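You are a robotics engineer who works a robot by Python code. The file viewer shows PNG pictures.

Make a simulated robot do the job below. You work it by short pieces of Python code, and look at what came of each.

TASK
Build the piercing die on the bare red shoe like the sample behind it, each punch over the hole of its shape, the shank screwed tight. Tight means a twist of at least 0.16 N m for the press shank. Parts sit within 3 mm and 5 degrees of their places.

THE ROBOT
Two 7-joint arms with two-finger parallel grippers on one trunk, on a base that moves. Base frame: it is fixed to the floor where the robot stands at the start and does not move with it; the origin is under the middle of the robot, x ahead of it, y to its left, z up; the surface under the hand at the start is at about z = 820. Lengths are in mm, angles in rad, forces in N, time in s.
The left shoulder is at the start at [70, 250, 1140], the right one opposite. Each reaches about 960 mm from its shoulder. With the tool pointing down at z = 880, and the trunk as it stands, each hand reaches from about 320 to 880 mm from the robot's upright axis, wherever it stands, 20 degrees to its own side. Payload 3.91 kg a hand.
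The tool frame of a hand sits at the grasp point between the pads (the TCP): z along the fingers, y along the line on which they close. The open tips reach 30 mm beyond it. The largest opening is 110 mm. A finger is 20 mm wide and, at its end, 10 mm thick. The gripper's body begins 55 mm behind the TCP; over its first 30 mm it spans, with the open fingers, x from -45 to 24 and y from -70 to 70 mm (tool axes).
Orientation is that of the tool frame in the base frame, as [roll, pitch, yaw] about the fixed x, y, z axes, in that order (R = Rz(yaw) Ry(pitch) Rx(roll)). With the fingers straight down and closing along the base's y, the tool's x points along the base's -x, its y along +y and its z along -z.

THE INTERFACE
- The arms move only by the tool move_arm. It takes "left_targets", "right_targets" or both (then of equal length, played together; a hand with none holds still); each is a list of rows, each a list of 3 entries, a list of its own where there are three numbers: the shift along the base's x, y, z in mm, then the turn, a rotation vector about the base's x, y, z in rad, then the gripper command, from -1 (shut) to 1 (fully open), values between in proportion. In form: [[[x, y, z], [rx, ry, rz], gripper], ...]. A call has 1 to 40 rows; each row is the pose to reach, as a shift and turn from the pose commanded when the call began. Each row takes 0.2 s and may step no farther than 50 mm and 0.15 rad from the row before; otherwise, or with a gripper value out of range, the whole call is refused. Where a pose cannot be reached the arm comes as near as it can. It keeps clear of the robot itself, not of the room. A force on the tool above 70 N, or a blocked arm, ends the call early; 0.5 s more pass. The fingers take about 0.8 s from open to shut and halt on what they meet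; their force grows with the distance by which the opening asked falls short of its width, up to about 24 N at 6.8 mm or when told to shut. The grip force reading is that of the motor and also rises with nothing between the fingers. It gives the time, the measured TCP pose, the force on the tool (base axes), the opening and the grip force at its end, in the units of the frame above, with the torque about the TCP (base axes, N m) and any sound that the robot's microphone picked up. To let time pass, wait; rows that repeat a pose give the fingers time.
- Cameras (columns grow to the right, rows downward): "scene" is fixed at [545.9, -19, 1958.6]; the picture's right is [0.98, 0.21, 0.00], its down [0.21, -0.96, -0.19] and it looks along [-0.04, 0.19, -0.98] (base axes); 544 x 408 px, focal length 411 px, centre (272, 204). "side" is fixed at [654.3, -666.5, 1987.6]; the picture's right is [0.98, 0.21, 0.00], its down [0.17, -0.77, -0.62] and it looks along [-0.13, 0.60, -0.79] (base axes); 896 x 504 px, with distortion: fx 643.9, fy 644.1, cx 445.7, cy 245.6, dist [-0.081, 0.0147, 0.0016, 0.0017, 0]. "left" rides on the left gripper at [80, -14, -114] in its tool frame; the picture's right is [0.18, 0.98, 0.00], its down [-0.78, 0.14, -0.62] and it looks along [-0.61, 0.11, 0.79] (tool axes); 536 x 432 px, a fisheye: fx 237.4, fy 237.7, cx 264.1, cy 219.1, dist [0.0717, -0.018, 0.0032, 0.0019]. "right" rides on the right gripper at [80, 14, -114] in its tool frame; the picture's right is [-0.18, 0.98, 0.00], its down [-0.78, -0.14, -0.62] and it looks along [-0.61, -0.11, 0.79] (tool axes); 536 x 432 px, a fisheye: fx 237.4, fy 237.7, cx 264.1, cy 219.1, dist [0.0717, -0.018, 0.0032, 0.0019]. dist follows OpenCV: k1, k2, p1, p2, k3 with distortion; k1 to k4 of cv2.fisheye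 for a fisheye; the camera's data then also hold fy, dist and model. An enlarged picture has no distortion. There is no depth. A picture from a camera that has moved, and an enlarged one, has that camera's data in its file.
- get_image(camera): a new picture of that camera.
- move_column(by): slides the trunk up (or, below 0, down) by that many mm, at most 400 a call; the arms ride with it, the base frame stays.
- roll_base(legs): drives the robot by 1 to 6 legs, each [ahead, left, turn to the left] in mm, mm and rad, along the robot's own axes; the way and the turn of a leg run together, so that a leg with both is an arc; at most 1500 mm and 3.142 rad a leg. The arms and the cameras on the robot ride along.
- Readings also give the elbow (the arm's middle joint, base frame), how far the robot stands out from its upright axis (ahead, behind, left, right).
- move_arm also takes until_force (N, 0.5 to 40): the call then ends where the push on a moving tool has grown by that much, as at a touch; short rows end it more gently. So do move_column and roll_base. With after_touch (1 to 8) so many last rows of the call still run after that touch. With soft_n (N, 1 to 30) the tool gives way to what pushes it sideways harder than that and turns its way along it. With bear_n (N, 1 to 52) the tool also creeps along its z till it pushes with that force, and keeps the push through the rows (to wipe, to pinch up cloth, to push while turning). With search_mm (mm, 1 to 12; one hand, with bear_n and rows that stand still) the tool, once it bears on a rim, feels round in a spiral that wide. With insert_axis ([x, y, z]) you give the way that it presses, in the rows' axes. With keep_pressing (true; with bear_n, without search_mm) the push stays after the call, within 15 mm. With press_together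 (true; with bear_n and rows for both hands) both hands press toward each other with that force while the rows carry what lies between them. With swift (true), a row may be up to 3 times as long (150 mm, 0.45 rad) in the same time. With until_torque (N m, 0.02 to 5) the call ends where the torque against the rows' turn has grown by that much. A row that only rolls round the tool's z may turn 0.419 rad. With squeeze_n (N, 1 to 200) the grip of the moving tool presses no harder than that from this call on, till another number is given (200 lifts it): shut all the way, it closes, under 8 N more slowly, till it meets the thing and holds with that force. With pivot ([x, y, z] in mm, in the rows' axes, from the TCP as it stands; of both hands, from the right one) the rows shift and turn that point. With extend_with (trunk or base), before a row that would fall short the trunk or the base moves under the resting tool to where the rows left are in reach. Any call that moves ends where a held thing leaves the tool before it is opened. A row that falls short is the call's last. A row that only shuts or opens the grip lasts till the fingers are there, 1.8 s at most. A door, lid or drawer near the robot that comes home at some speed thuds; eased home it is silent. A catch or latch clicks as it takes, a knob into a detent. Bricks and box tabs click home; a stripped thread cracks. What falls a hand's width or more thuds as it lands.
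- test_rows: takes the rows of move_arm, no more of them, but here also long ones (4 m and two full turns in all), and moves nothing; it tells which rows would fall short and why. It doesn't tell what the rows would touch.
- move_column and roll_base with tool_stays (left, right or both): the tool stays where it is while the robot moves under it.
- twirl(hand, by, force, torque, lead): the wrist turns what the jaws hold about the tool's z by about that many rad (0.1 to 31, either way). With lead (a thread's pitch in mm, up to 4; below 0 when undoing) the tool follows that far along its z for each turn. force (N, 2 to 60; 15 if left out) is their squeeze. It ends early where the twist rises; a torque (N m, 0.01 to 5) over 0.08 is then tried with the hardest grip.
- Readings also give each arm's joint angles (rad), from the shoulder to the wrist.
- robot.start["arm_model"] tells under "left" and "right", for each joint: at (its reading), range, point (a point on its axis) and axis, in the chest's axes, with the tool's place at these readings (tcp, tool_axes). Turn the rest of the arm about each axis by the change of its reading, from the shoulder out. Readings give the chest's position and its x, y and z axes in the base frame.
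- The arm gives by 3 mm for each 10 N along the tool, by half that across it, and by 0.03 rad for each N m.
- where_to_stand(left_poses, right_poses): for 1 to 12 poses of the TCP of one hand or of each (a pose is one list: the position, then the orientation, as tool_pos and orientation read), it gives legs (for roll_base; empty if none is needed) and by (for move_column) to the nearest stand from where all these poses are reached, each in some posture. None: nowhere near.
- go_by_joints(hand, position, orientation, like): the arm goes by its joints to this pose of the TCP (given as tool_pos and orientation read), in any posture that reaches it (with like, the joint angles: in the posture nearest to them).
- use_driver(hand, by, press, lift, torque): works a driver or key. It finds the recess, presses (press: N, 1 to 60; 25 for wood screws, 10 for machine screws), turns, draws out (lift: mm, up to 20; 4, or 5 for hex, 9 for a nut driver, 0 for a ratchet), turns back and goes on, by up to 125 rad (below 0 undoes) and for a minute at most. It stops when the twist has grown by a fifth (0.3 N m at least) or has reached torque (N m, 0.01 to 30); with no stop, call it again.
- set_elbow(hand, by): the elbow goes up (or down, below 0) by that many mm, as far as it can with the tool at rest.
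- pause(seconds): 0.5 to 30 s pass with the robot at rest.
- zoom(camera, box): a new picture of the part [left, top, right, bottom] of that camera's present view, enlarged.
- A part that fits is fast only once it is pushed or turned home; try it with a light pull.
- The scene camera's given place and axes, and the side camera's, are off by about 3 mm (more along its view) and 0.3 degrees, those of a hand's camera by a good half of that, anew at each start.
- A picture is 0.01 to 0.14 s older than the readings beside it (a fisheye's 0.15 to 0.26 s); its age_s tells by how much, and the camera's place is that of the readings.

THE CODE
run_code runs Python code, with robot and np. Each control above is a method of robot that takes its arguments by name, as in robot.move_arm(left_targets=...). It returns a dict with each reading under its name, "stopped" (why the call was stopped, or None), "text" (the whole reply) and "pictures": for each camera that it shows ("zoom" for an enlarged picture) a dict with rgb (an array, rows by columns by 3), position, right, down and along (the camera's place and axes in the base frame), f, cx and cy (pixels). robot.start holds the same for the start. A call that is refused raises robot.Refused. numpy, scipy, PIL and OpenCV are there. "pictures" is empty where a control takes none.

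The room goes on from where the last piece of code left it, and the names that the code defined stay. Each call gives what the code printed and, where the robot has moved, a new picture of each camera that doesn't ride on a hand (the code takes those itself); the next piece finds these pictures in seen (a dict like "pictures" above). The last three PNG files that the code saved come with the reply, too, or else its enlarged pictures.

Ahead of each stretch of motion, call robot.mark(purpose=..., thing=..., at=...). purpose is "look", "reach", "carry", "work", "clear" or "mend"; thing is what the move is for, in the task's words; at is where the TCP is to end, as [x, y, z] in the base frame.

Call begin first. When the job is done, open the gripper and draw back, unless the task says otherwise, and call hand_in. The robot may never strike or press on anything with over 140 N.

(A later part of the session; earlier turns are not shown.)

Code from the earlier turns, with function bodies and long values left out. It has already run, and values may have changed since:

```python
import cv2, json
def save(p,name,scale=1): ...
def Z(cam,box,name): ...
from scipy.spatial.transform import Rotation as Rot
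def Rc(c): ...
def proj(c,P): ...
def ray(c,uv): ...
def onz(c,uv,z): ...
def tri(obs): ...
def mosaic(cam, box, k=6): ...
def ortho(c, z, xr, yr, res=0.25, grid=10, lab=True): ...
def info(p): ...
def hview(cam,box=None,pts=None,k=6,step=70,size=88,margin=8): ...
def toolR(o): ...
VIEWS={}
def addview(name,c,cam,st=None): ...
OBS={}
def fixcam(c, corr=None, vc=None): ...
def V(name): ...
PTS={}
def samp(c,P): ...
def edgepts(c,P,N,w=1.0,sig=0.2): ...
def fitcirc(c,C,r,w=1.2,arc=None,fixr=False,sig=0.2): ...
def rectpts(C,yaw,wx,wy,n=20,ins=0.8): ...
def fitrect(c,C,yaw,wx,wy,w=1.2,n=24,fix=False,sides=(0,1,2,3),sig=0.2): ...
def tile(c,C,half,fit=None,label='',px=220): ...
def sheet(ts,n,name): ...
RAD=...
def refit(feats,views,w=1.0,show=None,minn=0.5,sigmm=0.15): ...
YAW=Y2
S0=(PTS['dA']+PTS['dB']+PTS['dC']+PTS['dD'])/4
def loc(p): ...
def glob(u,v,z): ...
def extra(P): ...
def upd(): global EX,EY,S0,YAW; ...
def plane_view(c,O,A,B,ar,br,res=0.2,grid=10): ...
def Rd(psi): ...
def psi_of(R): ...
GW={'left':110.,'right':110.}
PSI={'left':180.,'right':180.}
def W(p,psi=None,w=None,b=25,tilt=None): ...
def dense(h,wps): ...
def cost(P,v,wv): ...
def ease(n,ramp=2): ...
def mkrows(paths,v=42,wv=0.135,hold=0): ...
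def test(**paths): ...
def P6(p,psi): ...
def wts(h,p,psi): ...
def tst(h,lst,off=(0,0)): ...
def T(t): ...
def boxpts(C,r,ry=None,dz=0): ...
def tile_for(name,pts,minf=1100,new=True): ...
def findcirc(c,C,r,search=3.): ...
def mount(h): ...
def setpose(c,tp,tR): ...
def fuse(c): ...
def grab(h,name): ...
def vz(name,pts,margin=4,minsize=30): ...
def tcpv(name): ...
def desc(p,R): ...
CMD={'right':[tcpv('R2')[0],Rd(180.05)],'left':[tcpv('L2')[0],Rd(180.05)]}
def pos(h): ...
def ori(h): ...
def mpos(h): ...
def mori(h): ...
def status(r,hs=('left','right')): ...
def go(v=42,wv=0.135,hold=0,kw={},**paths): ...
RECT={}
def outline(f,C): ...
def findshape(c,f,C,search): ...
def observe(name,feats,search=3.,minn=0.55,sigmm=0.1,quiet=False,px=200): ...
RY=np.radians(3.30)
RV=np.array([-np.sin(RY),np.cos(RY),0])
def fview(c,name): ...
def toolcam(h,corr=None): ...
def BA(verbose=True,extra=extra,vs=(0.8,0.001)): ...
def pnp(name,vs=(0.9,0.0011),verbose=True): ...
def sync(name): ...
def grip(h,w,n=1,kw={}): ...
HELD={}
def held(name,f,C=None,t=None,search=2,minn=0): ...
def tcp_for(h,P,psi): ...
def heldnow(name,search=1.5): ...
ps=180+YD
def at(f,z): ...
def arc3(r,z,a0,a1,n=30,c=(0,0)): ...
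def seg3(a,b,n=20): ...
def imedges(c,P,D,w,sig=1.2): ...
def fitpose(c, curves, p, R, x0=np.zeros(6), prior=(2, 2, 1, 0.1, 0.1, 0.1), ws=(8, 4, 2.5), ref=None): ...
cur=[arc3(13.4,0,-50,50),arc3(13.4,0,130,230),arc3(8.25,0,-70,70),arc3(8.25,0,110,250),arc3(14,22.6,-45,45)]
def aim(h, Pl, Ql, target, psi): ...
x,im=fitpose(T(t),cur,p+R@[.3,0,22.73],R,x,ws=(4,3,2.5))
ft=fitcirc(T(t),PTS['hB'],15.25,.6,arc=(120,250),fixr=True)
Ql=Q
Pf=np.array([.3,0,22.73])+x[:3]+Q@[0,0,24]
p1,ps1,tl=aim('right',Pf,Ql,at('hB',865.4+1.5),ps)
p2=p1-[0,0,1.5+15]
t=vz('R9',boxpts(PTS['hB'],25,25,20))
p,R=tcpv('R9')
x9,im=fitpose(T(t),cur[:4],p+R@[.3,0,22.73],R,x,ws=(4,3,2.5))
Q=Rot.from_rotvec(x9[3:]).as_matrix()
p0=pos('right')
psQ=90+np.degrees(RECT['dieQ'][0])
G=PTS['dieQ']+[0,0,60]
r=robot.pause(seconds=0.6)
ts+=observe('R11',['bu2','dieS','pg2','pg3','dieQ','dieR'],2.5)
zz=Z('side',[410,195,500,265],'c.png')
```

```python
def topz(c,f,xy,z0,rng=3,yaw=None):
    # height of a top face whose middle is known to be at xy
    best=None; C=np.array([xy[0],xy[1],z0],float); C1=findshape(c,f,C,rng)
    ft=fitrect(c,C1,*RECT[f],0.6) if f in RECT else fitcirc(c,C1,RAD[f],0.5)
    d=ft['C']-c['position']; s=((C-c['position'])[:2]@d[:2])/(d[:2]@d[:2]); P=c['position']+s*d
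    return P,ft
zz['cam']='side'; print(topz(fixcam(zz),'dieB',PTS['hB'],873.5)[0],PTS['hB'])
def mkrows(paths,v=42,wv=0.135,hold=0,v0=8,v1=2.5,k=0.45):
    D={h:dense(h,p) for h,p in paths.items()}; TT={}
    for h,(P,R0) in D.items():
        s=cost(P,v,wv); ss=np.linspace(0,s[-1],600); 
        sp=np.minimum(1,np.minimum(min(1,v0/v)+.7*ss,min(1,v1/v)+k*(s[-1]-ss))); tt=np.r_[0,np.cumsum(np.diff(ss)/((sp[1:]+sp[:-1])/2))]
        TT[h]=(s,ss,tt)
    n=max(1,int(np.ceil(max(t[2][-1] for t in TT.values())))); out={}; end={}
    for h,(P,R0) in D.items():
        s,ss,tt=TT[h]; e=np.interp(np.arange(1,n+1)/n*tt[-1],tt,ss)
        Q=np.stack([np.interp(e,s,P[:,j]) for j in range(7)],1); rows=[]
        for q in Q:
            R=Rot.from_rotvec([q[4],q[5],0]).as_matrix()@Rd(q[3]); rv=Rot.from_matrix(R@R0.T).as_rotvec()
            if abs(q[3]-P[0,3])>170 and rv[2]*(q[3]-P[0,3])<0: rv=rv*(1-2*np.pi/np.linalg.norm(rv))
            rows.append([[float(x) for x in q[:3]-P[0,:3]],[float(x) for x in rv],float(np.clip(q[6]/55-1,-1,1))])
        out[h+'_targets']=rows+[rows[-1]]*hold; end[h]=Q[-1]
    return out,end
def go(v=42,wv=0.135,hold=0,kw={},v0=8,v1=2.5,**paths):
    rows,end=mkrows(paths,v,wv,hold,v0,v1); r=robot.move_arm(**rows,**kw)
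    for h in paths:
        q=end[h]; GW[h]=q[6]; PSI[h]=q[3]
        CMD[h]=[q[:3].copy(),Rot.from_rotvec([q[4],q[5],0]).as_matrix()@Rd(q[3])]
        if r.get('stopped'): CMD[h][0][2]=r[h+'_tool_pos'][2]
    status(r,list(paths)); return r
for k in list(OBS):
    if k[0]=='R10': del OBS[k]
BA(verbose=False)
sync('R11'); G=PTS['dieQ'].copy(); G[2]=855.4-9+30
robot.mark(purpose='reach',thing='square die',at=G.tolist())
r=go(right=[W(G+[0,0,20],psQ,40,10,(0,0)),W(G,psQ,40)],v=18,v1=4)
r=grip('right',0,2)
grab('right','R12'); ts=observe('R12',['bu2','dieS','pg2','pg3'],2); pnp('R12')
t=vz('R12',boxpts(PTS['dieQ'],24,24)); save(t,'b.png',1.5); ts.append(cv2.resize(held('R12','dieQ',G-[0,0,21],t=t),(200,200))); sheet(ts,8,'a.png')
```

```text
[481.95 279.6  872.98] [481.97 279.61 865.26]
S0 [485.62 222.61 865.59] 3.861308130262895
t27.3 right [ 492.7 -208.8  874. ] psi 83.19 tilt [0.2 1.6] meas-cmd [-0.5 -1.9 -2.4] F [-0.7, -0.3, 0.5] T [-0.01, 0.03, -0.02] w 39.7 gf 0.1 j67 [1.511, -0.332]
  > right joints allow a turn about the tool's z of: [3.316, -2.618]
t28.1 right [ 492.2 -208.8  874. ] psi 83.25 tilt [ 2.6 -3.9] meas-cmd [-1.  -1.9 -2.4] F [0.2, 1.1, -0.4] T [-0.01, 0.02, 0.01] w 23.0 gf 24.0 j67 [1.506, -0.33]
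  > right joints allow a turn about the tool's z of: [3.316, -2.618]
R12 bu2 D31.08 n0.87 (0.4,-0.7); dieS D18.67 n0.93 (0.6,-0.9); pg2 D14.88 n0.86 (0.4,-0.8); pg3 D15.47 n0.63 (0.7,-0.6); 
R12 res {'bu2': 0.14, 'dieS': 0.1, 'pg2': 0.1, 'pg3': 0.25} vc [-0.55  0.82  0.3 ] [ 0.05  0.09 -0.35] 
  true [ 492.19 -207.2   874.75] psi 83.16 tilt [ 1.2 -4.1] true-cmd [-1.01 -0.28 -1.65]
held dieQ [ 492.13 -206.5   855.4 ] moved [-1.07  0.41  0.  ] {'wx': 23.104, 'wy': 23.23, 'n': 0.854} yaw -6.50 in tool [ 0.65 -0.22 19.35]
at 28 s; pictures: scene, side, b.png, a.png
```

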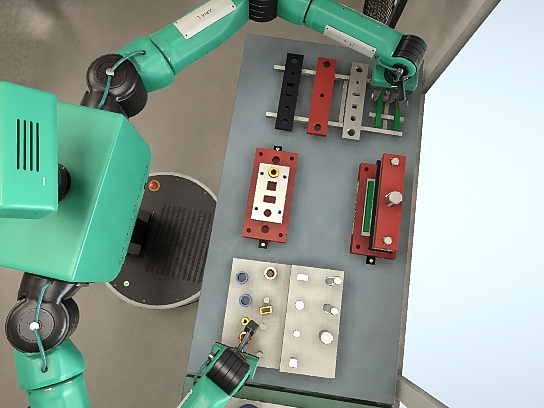

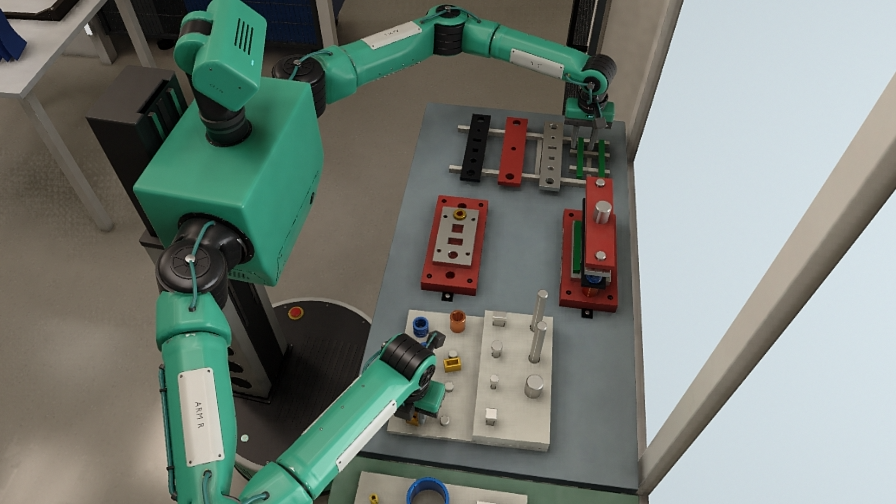

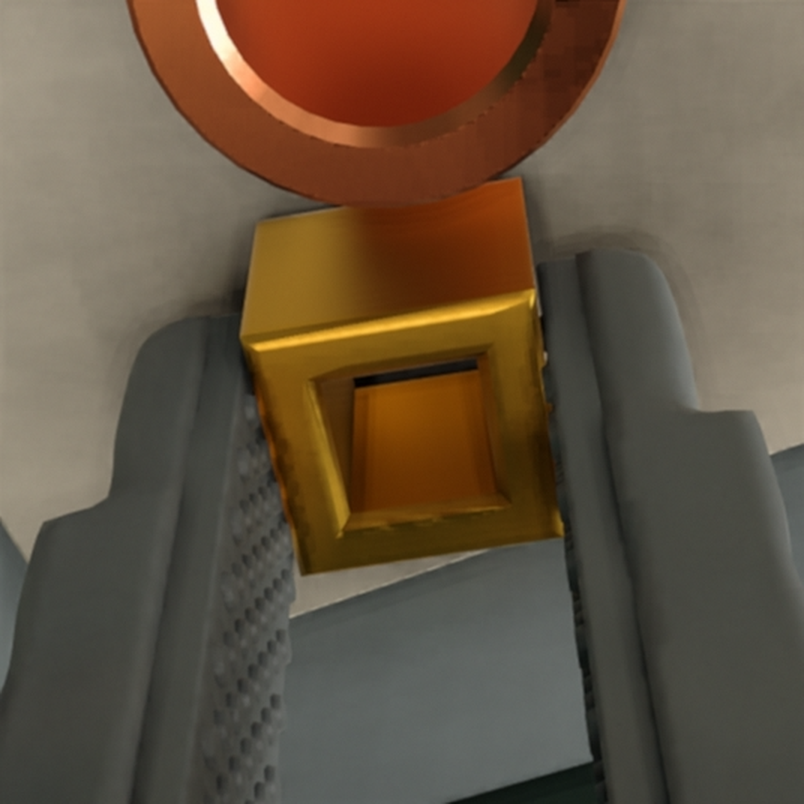

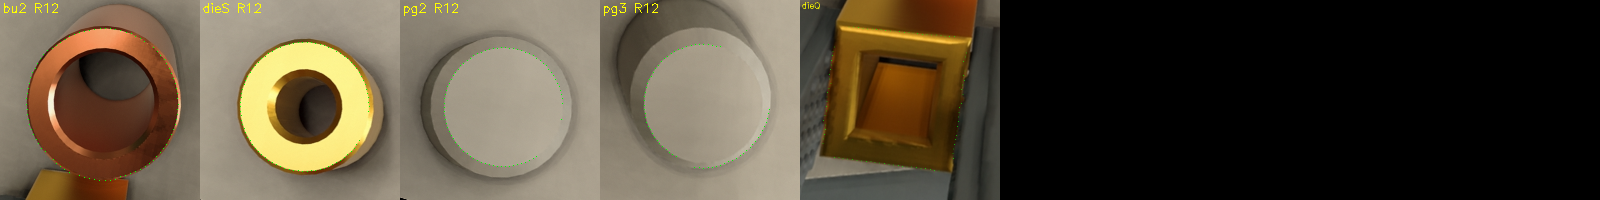

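```python
sync('R12'); ZP=S0[2]; ZS=PTS['sA'][2]; print(ZP,ZS,YD:=np.degrees(YAW))
PTS['hQ']=glob(0,19,ZP); PTS['hR']=glob(0,-19,ZP)
ps=90+YD-0.1
tgt=tcp_for('right',at('hQ',ZP+24+3.5),ps); p0=pos('right')
robot.mark(purpose='carry',thing='square die',at=tgt.tolist())
r=go(right=[W(p0+[0,0,85],psQ,0,30,(0,0)),W(tgt+[0,0,45],ps,0,25),W(tgt,ps,0)],hold=2)
grab('right','R13'); ts=observe('R13',['sC','sD','dC','dD','PN'],2.5); pnp('R13')
t=vz('R13',boxpts(PTS['hQ'],22,22,30)); ts.append(cv2.resize(heldnow('R13'),(200,200))); sheet(ts,8,'a.png'); save(t,'b.png',1.5)
p,R=tcpv('R13'); print('foot - pocket',p+R@(HELD['right']['p']+[0,0,24])-PTS['hQ'])
```

```text
865.585655887526 849.7420273578656 3.861308130262895
t33.0 right [483.7 241.1 912.7] psi 93.56 tilt [-5.  -0.9] meas-cmd [-0.9  0.2  0.3] F [-0.1, -0.6, -0.6] T [-0.01, 0.02, -0.04] w 23.0 gf 23.9 j67 [1.611, 0.099]
  > right joints allow a turn about the tool's z of: [2.967, -2.967]
R13 sC D11.78 n1.00 (-0.1,-1.1); sD D11.74 n1.00 (-0.4,-1.2); dC D10.65 n1.00 (-0.1,-0.8); dD D10.64 n0.94 (-0.5,-0.9); PN D22.39 n1.00 (-0.3,-1.1); 
R13 res {'sC': 0.04, 'sD': 0.06, 'dC': 0.04, 'dD': 0.04, 'PN': 0.03} vc [0.35 1.11 0.77] [ 0.09 -0.11  0.26] 
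  true [484.39 241.42 913.39] psi 93.54 tilt [-6.6 -0.6] true-cmd [-0.21  0.48  0.95]
held dieQ [484.31 241.56 894.04] moved [ 0.17 -0.36  0.  ] {'wx': 22.961, 'wy': 23.242, 'n': 0.865} yaw 3.21 in tool [ 0.28 -0.08 19.35]
  slip in tool [-0.37  0.15  0.  ]
foot - pocket [-0.02 -0.16  4.45]
at 33 s; pictures: scene, side, a.png, b.png
```

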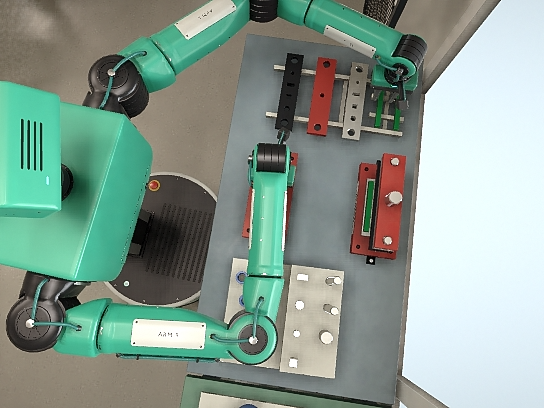

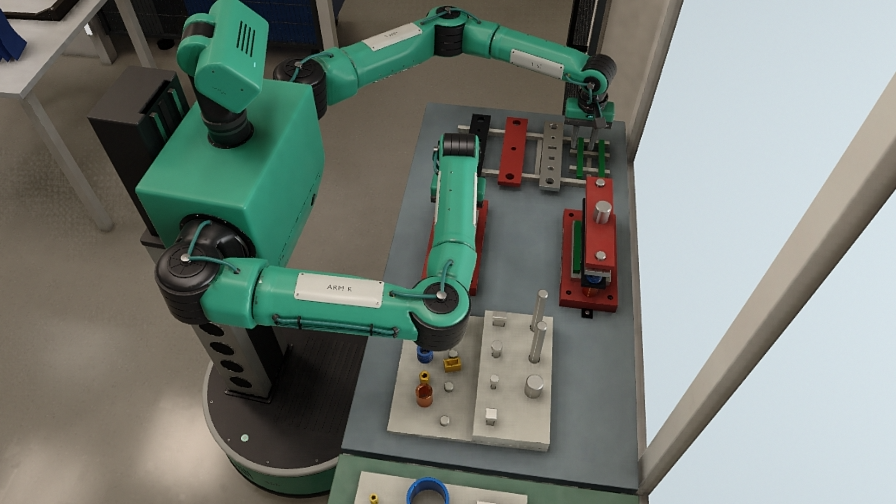

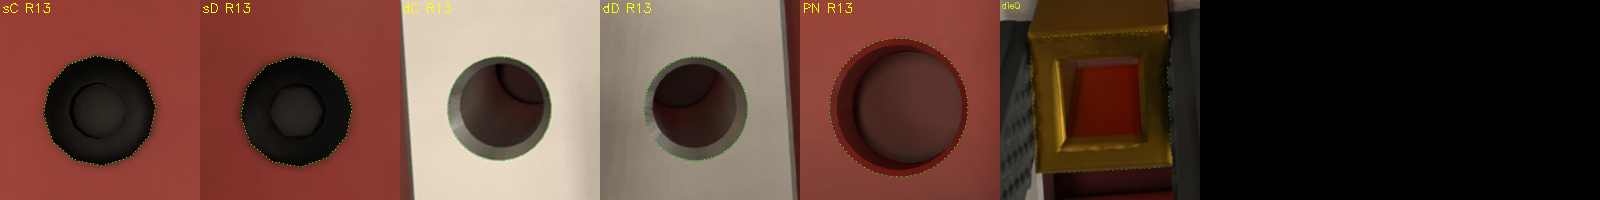

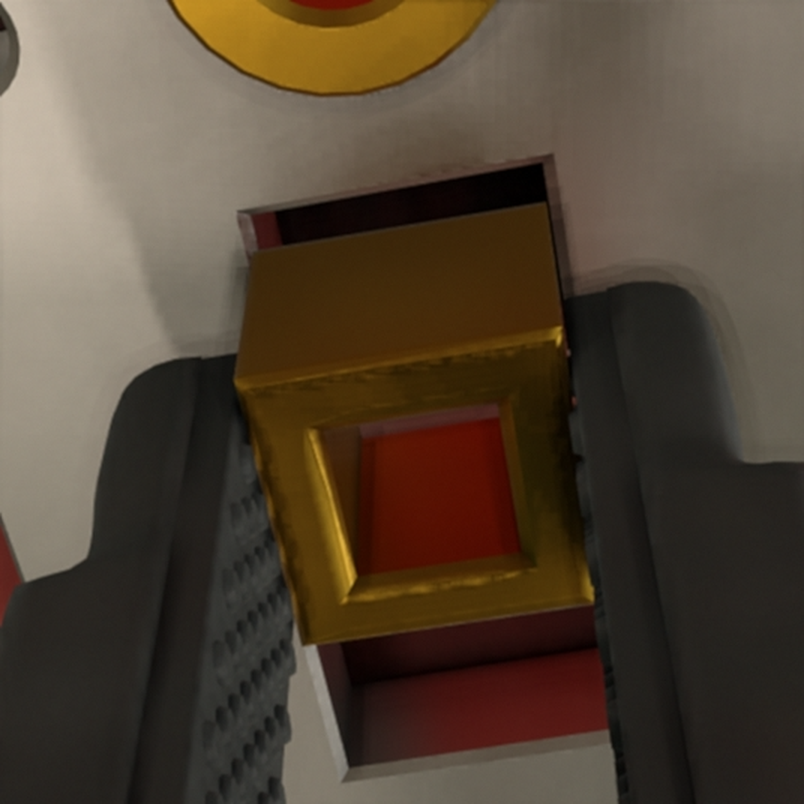

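```python
def tiltof(h):
    R=ori(h); return tuple(Rot.from_matrix(R@Rd(psi_of(R)).T).as_rotvec()[:2])
sync('R13'); p0=pos('right'); tl=tiltof('right'); b=p0+[0,0.1,0]; b[2]=ZP+31
robot.mark(purpose='carry',thing='square die',at=b.tolist())
r=go(right=[W(b,93.75,0,tilt=tl)],v=3.5,v0=3,hold=1,kw=dict(until_force=8))
```

```text
t34.4 right [483.8 241.  897. ] psi 94.31 tilt [0.9 1.7] meas-cmd [-0.6 -0.5  0.4] F [-1.0, 0.5, -0.8] T [-0.01, 0.04, 0.01] w 23.0 gf 23.7 j67 [1.585, 0.08]
  > right joints allow a turn about the tool's z of: [2.967, -2.967]
at 34 s; pictures: scene, side
```

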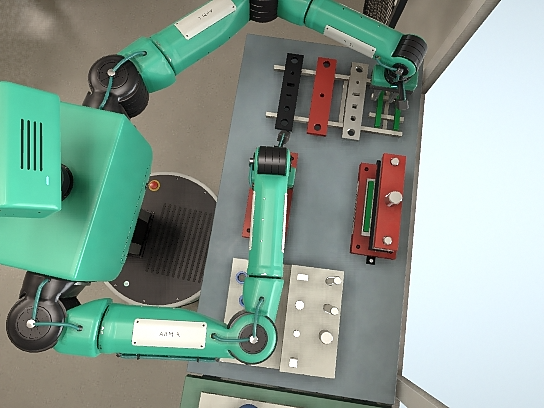

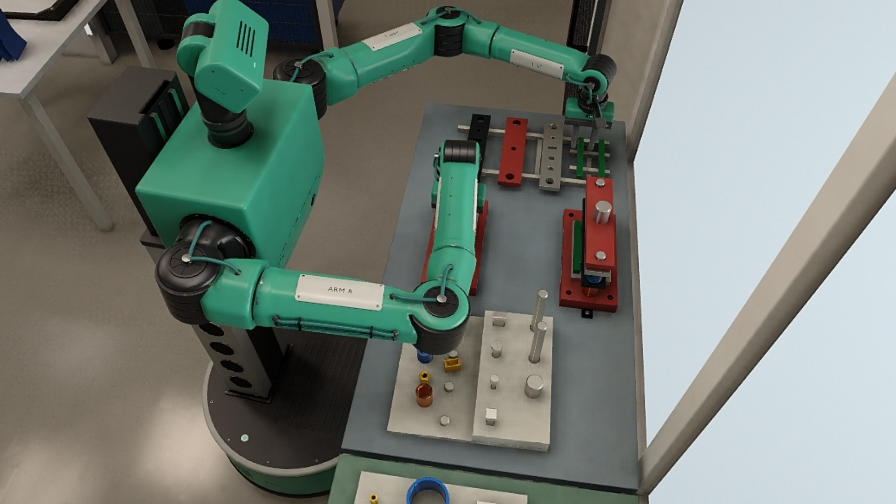

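```python
p0=pos('right')
robot.mark(purpose='clear',thing='square die',at=(p0+[0,0,40]).tolist())
r=grip('right',34)
ps=90+YD; G=PTS['dieS'].copy(); G[2]=855.4-10.5+30
robot.mark(purpose='reach',thing='small round die',at=G.tolist())
r=go(right=[W(p0+[0,0,50],ps,34,25),W(G+[0,0,70],ps,36,25,(0,0)),W(G,ps,36)],v1=4)
r=grip('right',0,2)
grab('right','R14'); save(VIEWS['R14']['rgb'],'c.png',1.5)
ts=observe('R14',['sp2','pg1','pg2','pg3','dieR'],2.5); pnp('R14')
t=vz('R14',boxpts(PTS['dieS'],22,22)); save(t,'b.png',1.5); ts.append(cv2.resize(held('R14','dieS',at('dieS',855.4),t=t),(200,200))); sheet(ts,8,'a.png')
```

```text
t35.0 right [484.3 240.7 896.9] psi 94.08 tilt [0.6 5.6] meas-cmd [-0.1 -0.8  0.3] F [-1.0, -0.5, 0.0] T [0.03, -0.02, 0.0] w 34.5 gf 0.0 j67 [1.585, 0.079]
  > right joints allow a turn about the tool's z of: [2.967, -2.967]
t38.6 right [ 493.1 -126.7  874.6] psi 94.14 tilt [6.7 4.1] meas-cmd [-0.6 -1.6 -0.3] F [0.3, 0.0, -0.4] T [-0.04, 0.02, -0.01] w 35.2 gf 0.0 j67 [1.539, -0.316]
  > right joints allow a turn about the tool's z of: [3.316, -2.618]
t39.4 right [ 493.3 -127.2  874.1] psi 94.19 tilt [5.9 1. ] meas-cmd [-0.4 -2.1 -0.8] F [-0.1, 0.3, 0.3] T [0.0, -0.06, 0.0] w 18.8 gf 23.7 j67 [1.539, -0.318]
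  > right joints allow a turn about the tool's z of: [3.316, -2.618]
R14 sp2 D31.89 n0.88 (0.0,-0.4); pg1 D14.92 n0.96 (-0.1,-0.4); pg2 D14.97 n0.79 (0.0,-0.6); pg3 D14.39 n0.11 (-0.2,-1.4) REJ; dieR 31.65x17.11 y21.92 n1.00 (-0.1,-0.1); 
R14 res {'sp2': 0.08, 'pg1': 0.05, 'pg2': 0.19, 'dieR': 0.25} vc [ 0.04  0.35 -0.01] [ 0.21 -0.   -0.  ] 
  true [ 493.77 -126.6   874.47] psi 94.16 tilt [4.8 2.3] true-cmd [ 0.03 -1.46 -0.43]
held dieS [ 493.64 -125.38  855.4 ] moved [-0.11 -0.25  0.  ] {'r': 9.426, 'n': 0.667} yaw 0.00 in tool [ 1.13 -0.01 19.08]
at 39 s; pictures: scene, side, c.png, b.png, a.png
```

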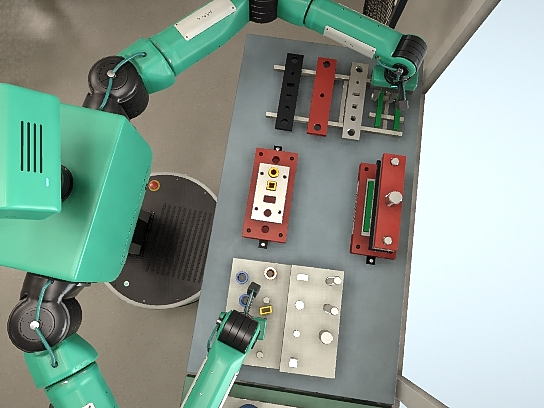

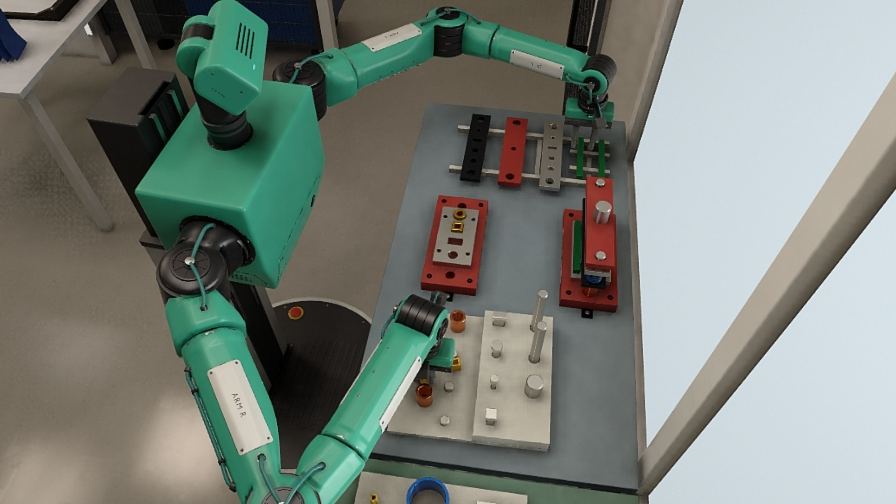

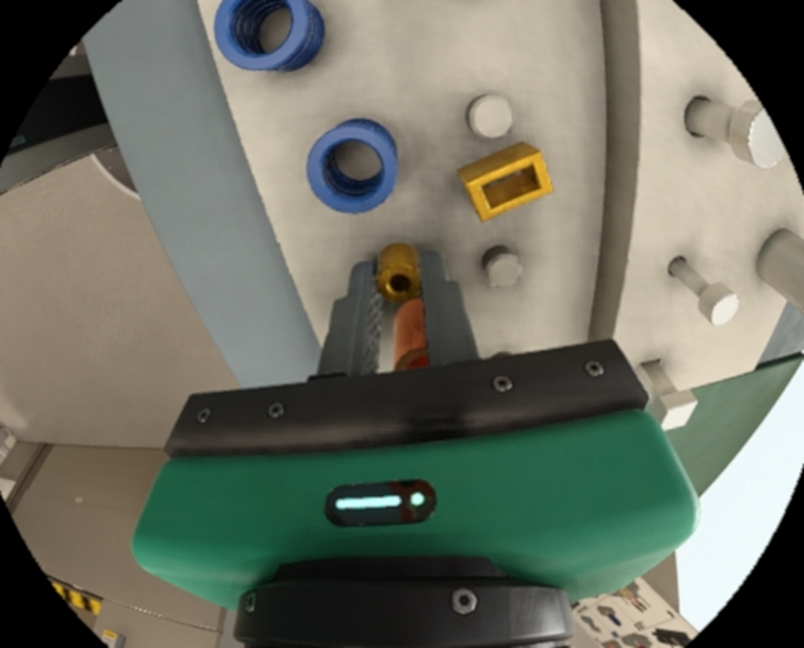

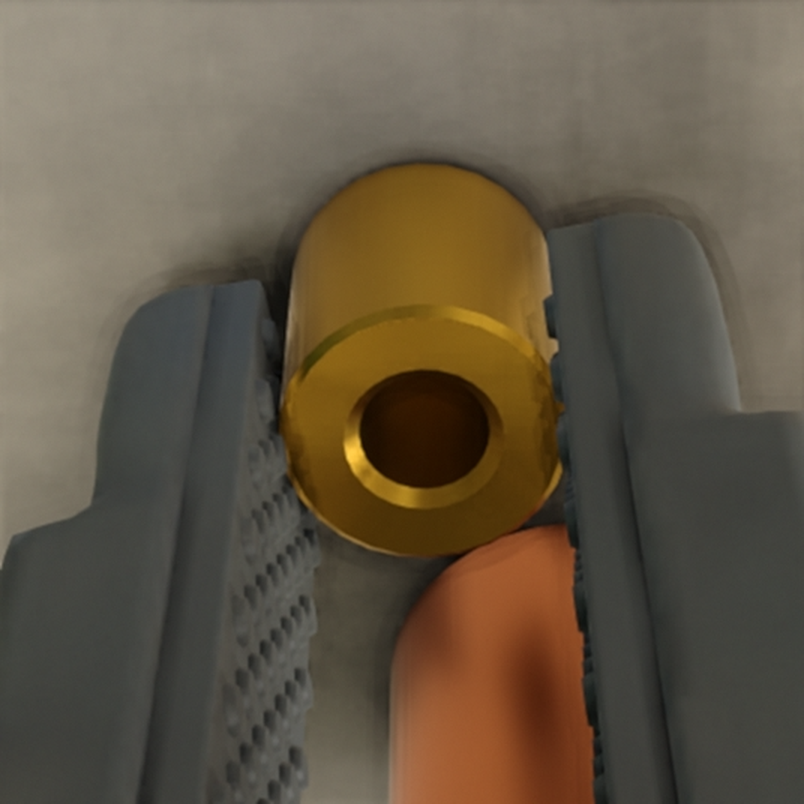

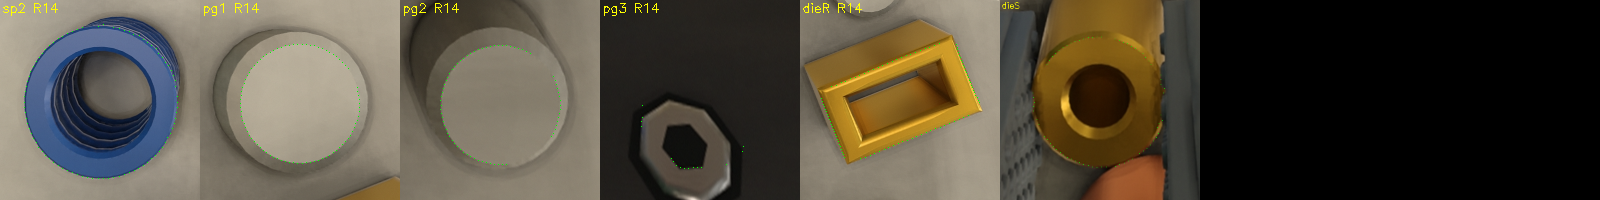

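```python
OFF={'right':np.array([0.27,1.0,0.]),'left':np.array([-0.5,1.0,0.])}; OLOG=[]
def sync(name):
    h=VIEWS[name]['cam']; p,R=tcpv(name); OFF[h]=OFF[h]+(p-CMD[h][0])*[1,1,0]; CMD[h]=[p.copy(),R.copy()]; OLOG.append((name,OFF[h].copy())); print('  OFF',h,OFF[h][:2])
sync('R14')
tgt=tcp_for('right',at('hS',ZP+24+3),ps); p0=pos('right')
robot.mark(purpose='carry',thing='small round die',at=tgt.tolist())
r=go(right=[W(p0+[0,0,85],ps,0,30,(0,0)),W(tgt+[0,0,50],ps,0,22),W(tgt,ps,0)],hold=2)
grab('right','R15'); ts=observe('R15',['dA','dB','dC','dD','sB'],2.5); pnp('R15')
t=vz('R15',boxpts(PTS['hS'],20,20,30)); ts.append(cv2.resize(heldnow('R15'),(200,200))); sheet(ts,8,'a.png'); save(t,'b.png',1.5)
p,R=tcpv('R15'); print('foot - pocket',p+R@(HELD['right']['p']+[0,0,24])-PTS['hS']); sync('R15'); save(VIEWS['R15']['rgb'],'c.png',1.5)
```

```text
OFF right [ 0.3  -0.46]
t43.1 right [490.3 165.9 912.4] psi 93.62 tilt [-3.  -0.8] meas-cmd [0.7 1.3 0.7] F [0.4, 0.2, -1.0] T [-0.03, 0.04, 0.01] w 18.8 gf 24.5 j67 [1.607, 0.089]
  > right joints allow a turn about the tool's z of: [2.967, -2.967]
R15 dA D10.66 n1.00 (0.4,-0.2); dB D10.69 n0.69 (0.3,-0.2); dC D10.68 n0.96 (0.6,-0.4); dD D10.68 n0.98 (0.3,-0.5); sB D11.96 n0.98 (0.3,-0.2); 
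R15 res {'dA': 0.02, 'dB': 0.02, 'dC': 0.06, 'dD': 0.03, 'sB': 0.05} vc [-0.34  0.37  0.41] [0.49 0.22 0.56] 
  true [489.26 165.16 911.58] psi 93.64 tilt [-3.8 -0.2] true-cmd [-0.3   0.55 -0.08]
held dieS [489.02 166.1  892.5 ] moved [-0.15 -0.11  0.  ] {'r': 9.523, 'n': 0.689} yaw 0.00 in tool [ 1.02 -0.17 19.08]
  slip in tool [-0.1  -0.16  0.  ]
foot - pocket [-0.45  0.27  2.96]
  OFF right [-0.    0.09]
at 43 s; pictures: scene, side, a.png, b.png, c.png
```

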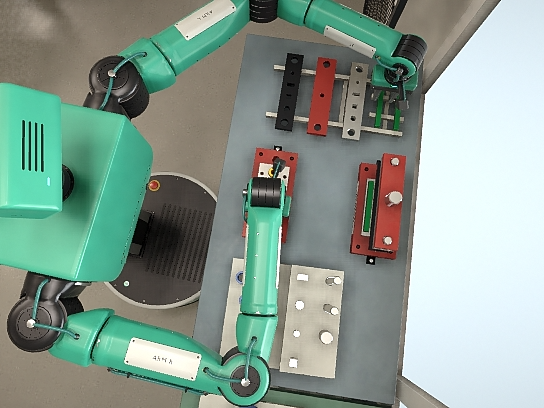

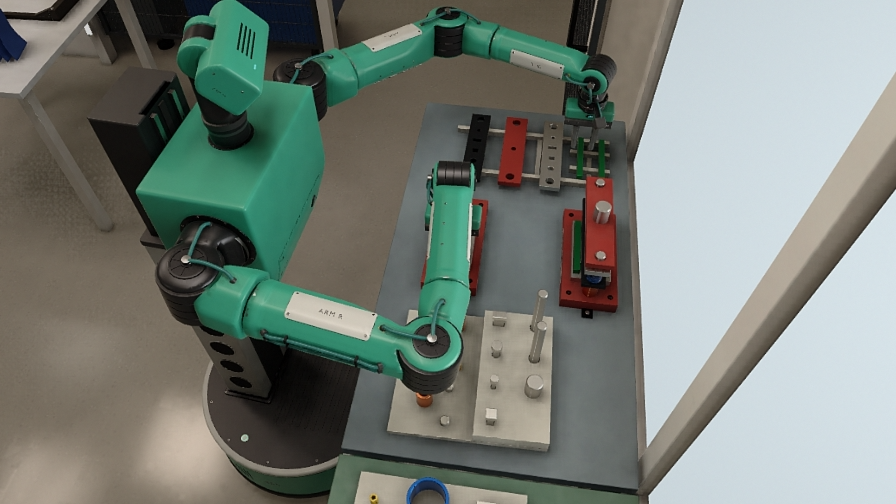

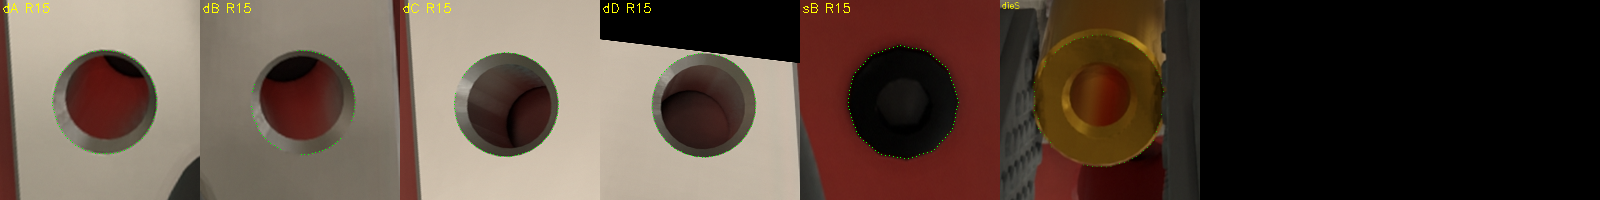

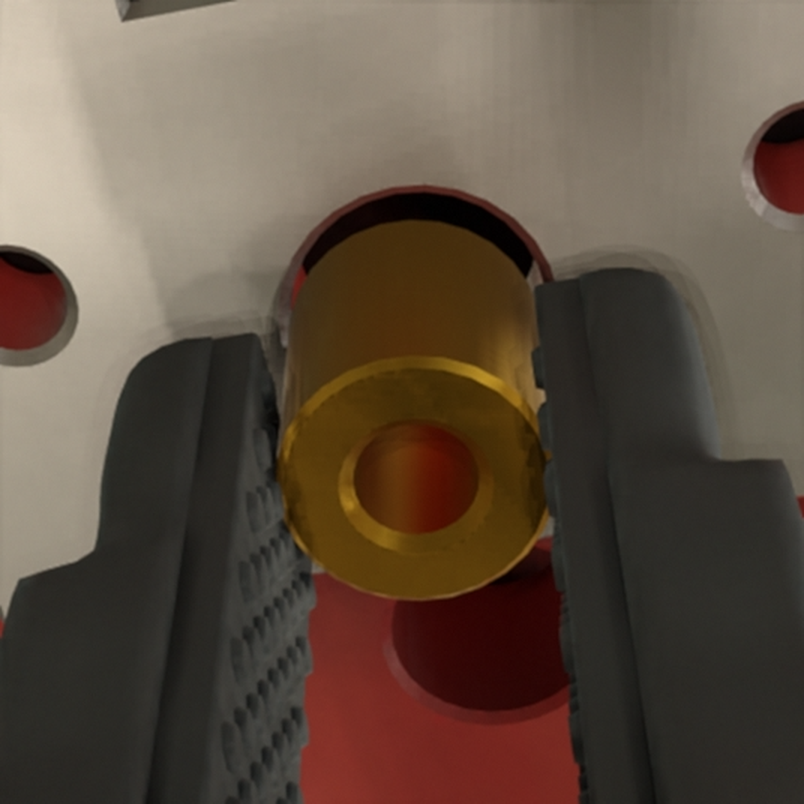

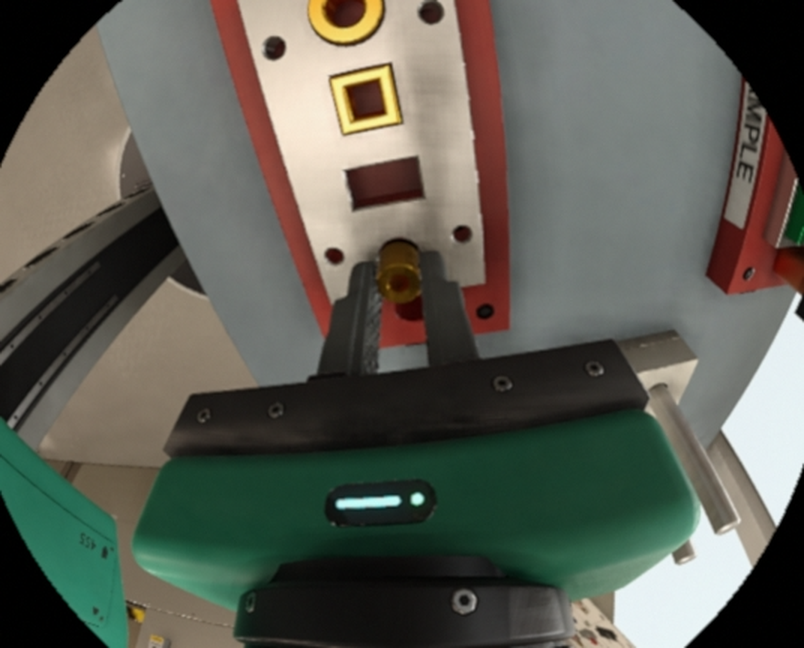

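```python
p0=pos('right'); tl=tiltof('right'); a=p0+[.35,0,-1.5]; b=a.copy(); b[2]=ZP+31
robot.mark(purpose='carry',thing='small round die',at=b.tolist())
r=go(right=[W(a,None,0,.5,tl),W(b,93.7,0,tilt=tl)],v=3.5,v0=2,hold=1,kw=dict(until_force=8))
```

```text
t44.5 right [490.6 164.3 898.6] psi 93.56 tilt [-5.   0.3] meas-cmd [ 1.  -0.9  2. ] F [-1.6, -1.5, 1.0] T [-0.06, 0.03, 0.0] w 18.8 gf 24.3 j67 [1.593, 0.086]
  > right joints allow a turn about the tool's z of: [2.967, -2.967]
at 45 s; pictures: scene, side
```

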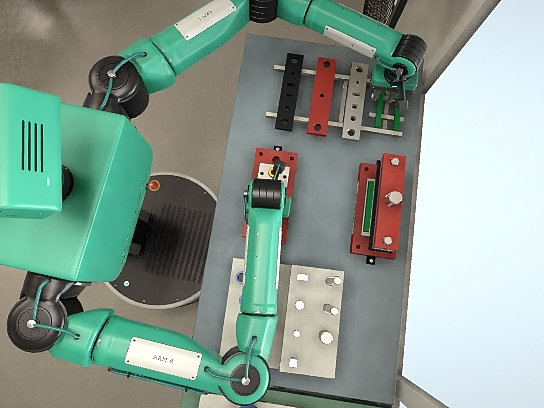

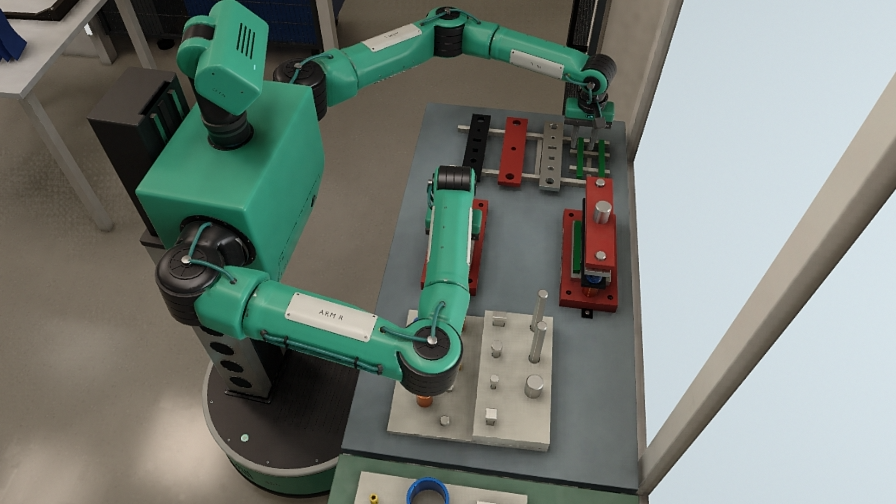

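```python
p0=pos('right')
robot.mark(purpose='clear',thing='small round die',at=(p0+[0,0,40]).tolist())
r=grip('right',30)
psR=np.degrees(RECT['dieR'][0]); G=PTS['dieR'].copy(); G[2]=855.4+30+12
GL=PTS['rail1']-6*RV; GL[2]=849-11+30; print(PTS['rail1'],pos('left'))
robot.mark(purpose='reach',thing='green rail (left hand) and oblong die (right hand)',at=GL.tolist())
r=go(right=[W(p0+[0,0,50],93.7,30,25),W(G+[0,0,50],psR,32,25,(0,0)),W(G,psR,32)],left=[W(GL+[0,0,25],273.3,32,8,(0,0)),W(GL,273.3,32)])
r=grip('left',0,2)
grab('left','L4'); save(VIEWS['L4']['rgb'],'c.png',1.5)
ts=observe('L4',['tS','tB','tQ','rS','rM'],2.5); pnp('L4'); sheet(ts,8,'a.png')
```

```text
t45.2 right [491.5 166.  897.9] psi 93.56 tilt [0.8 3.6] meas-cmd [1.9 0.8 1.3] F [-0.3, 0.1, 0.1] T [0.0, -0.01, 0.0] w 29.6 gf 0.1 j67 [1.588, 0.082]
  > right joints allow a turn about the tool's z of: [2.967, -2.967]
[738.84 552.44 849.18] [737.7  555.3  908.51]
t48.9 right [542.  -86.6 898.2] psi 21.94 tilt [-1.3 -3.8] meas-cmd [ 1.4 -0.6  0.8] F [-0.1, -0.2, -0.5] T [0.02, -0.02, 0.01] w 31.6 gf 0.1 j67 [1.587, 0.935]
t48.9 left [739.6 546.2 868.4] psi -86.75 tilt [-2.3  4.5] meas-cmd [ 0.4 -0.2  0.4] F [0.4, -0.2, 0.4] T [-0.02, 0.01, 0.02] w 32.3 gf 0.0 j67 [1.492, -1.236]
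  > left joints allow a turn about the tool's z of: [1.745, -4.189]
  > right joints allow a turn about the tool's z of: [2.094, -3.84]
t49.9 left [740.  545.7 868.9] psi -86.75 tilt [-2.3  5.5] meas-cmd [ 0.8 -0.7  0.9] F [-0.2, -0.1, -0.3] T [-0.03, -0.03, 0.01] w 13.3 gf 23.7 j67 [1.494, -1.236]
  > left joints allow a turn about the tool's z of: [1.745, -4.189]
L4 tS D22.89 n0.99 (-1.2,0.2); tB D16.72 n0.93 (-1.2,0.4); tQ 14.64x14.80 y2.79 n0.98 (-1.1,0.6); rS D22.91 n0.82 (-1.9,0.3); rM D12.48 n0.81 (-2.1,1.0); 
L4 res {'tS': 0.02, 'tB': 0.06, 'tQ': 0.12, 'rS': 0.08, 'rM': 0.13} vc [ 0.59 -0.3  -0.82] [-0.06 -0.48  0.45] 
  true [739.37 545.92 868.49] psi -86.70 tilt [-1.2  5.5] true-cmd [ 0.19 -0.52  0.49]
at 50 s; pictures: scene, side, c.png, a.png
```

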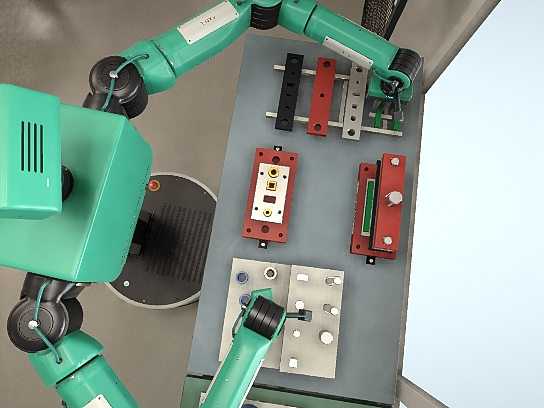

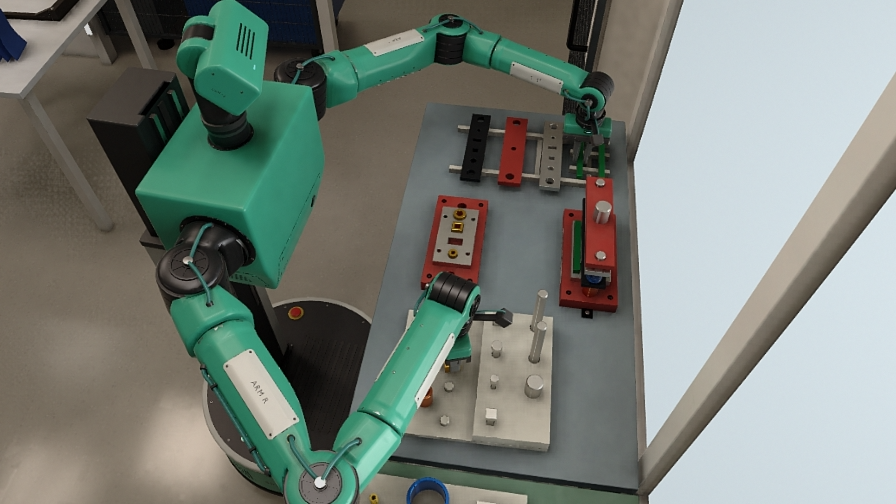

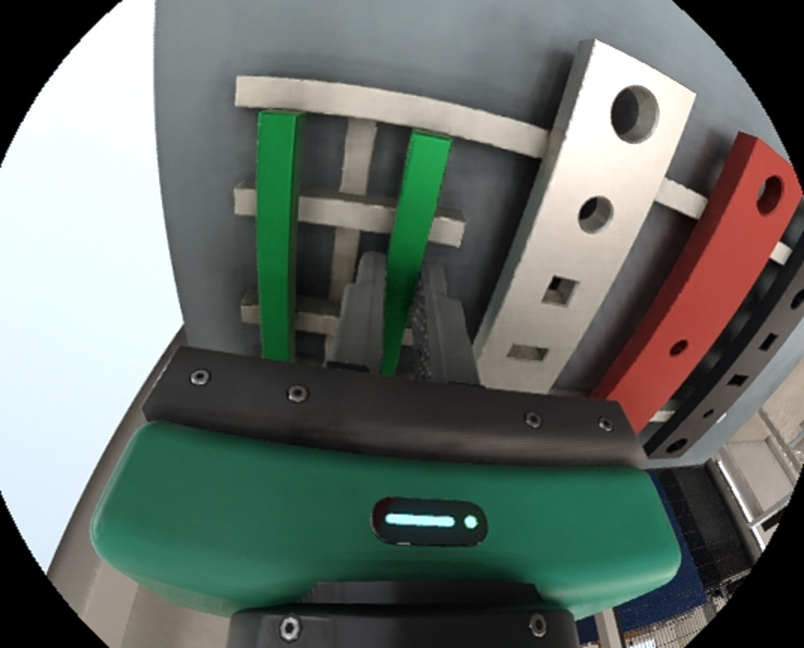

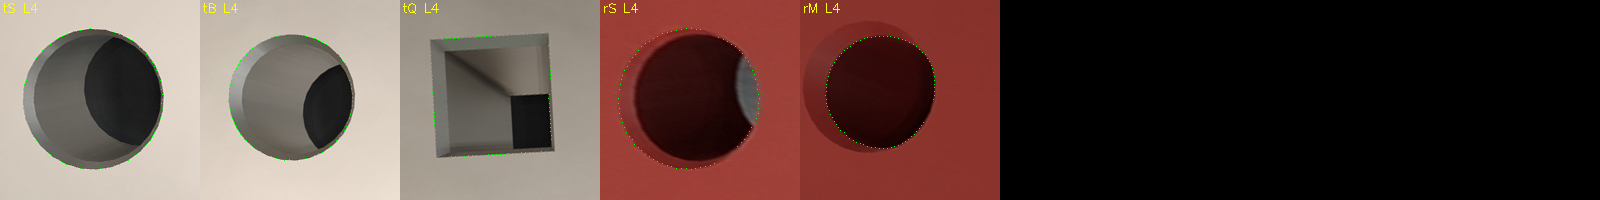

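```python
def railfit(name,C,yaw,show='a.png'):
    R0=Rot.from_rotvec([0,0,yaw]).as_matrix(); t=vz(name,[C+R0@[a,b,0] for a in(-10,10) for b in(-76,-10)],margin=2); c=T(t)
    cur=[seg3([6.75,-67,0],[6.75,-20,0],30),seg3([-6.75,-67,0],[-6.75,-20,0],30),seg3([-5.5,-69.7,0],[5.5,-69.7,0],14)]
    x,im=fitpose(c,cur,C,R0,prior=(3,3,.01,1e-4,1e-4,.05),ws=(9,4,2.5)); save(im,show,1.4)
    p,R=tcpv(name); Cw=C+R0@x[:3]; Rw=R0@Rot.from_rotvec(x[3:]).as_matrix()
    HELD['left']=dict(f='rail',p=R.T@(Cw-p),R=R.T@Rw); print('rail',Cw,'yaw %.2f'%psi_of(Rw),'in tool',HELD['left']['p'],'rel yaw %.2f'%(psi_of(Rw)-psi_of(R)-90))
railfit('L4',PTS['rail1'],RY)
```

```text
pose [ 0.43 -0.11  0.  ] deg [-0.    0.   -0.33] res [0.67, -0.95, 0.04] in 0.69
rail [739.28 552.35 849.18] yaw 2.97 in tool [-6.44 -0.38 19.3 ] rel yaw -0.33
at 50 s; pictures: a.png
```

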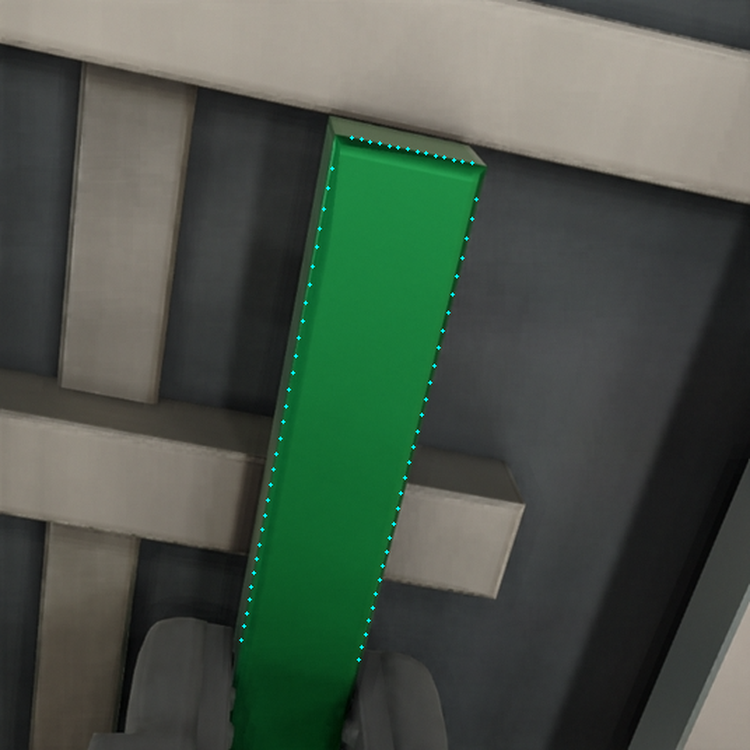

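```python
sync('L4'); H=HELD['left']
tgt,psl,tl=aim('left',H['p'],H['R'],glob(32,0,ZP+14+17),0) if False else (None,None,None)
def aim2(h,Pl,Rl,target,yaw):
    # hand pose with the part's frame (Rl in the tool) level at this yaw (rad)
    R=Rot.from_rotvec([0,0,yaw]).as_matrix()@Rl.T; ps_=psi_of(R); ps_+=360*np.round((PSI[h]-ps_)/360); tl=Rot.from_matrix(R@Rd(ps_).T).as_rotvec()[:2]
    return np.array(target)-R@Pl,ps_,tuple(tl)
tgt,psl,tl=aim2('left',H['p'],H['R'],glob(32,0,ZP+14+17),YAW); print(tgt,psl,tl)
p0=pos('left'); tl=(0,0)
robot.mark(purpose='carry',thing='green rail',at=tgt.tolist())
r=go(left=[W(p0+[0,0,85],273.3,0,30,(0,0)),W([610,470,965],None,0,60),W(tgt+[0,0,45],psl,0,22,tl),W(tgt,psl,0,tilt=tl)],hold=2)
grab('left','L5'); save(VIEWS['L5']['rgb'],'c.png',1.5)
zz=Z('side',[430,215,520,285],'b.png'); zz['cam']='side'
```

```text
OFF left [-0.31  0.48]
[517.75 218.34 915.89] 274.1933803688167 (np.float64(-0.0012559225865463343), np.float64(0.005498183140850115))
t54.0 left [517.9 218.6 916.8] psi -85.71 tilt [-2.7 -3.8] meas-cmd [0.1 0.3 0.9] F [0.5, 0.3, -0.1] T [0.02, -0.02, -0.02] w 13.3 gf 24.1 j67 [1.599, -0.106]
  > left joints allow a turn about the tool's z of: [2.793, -3.142]
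at 54 s; pictures: scene, side, c.png, b.png
```

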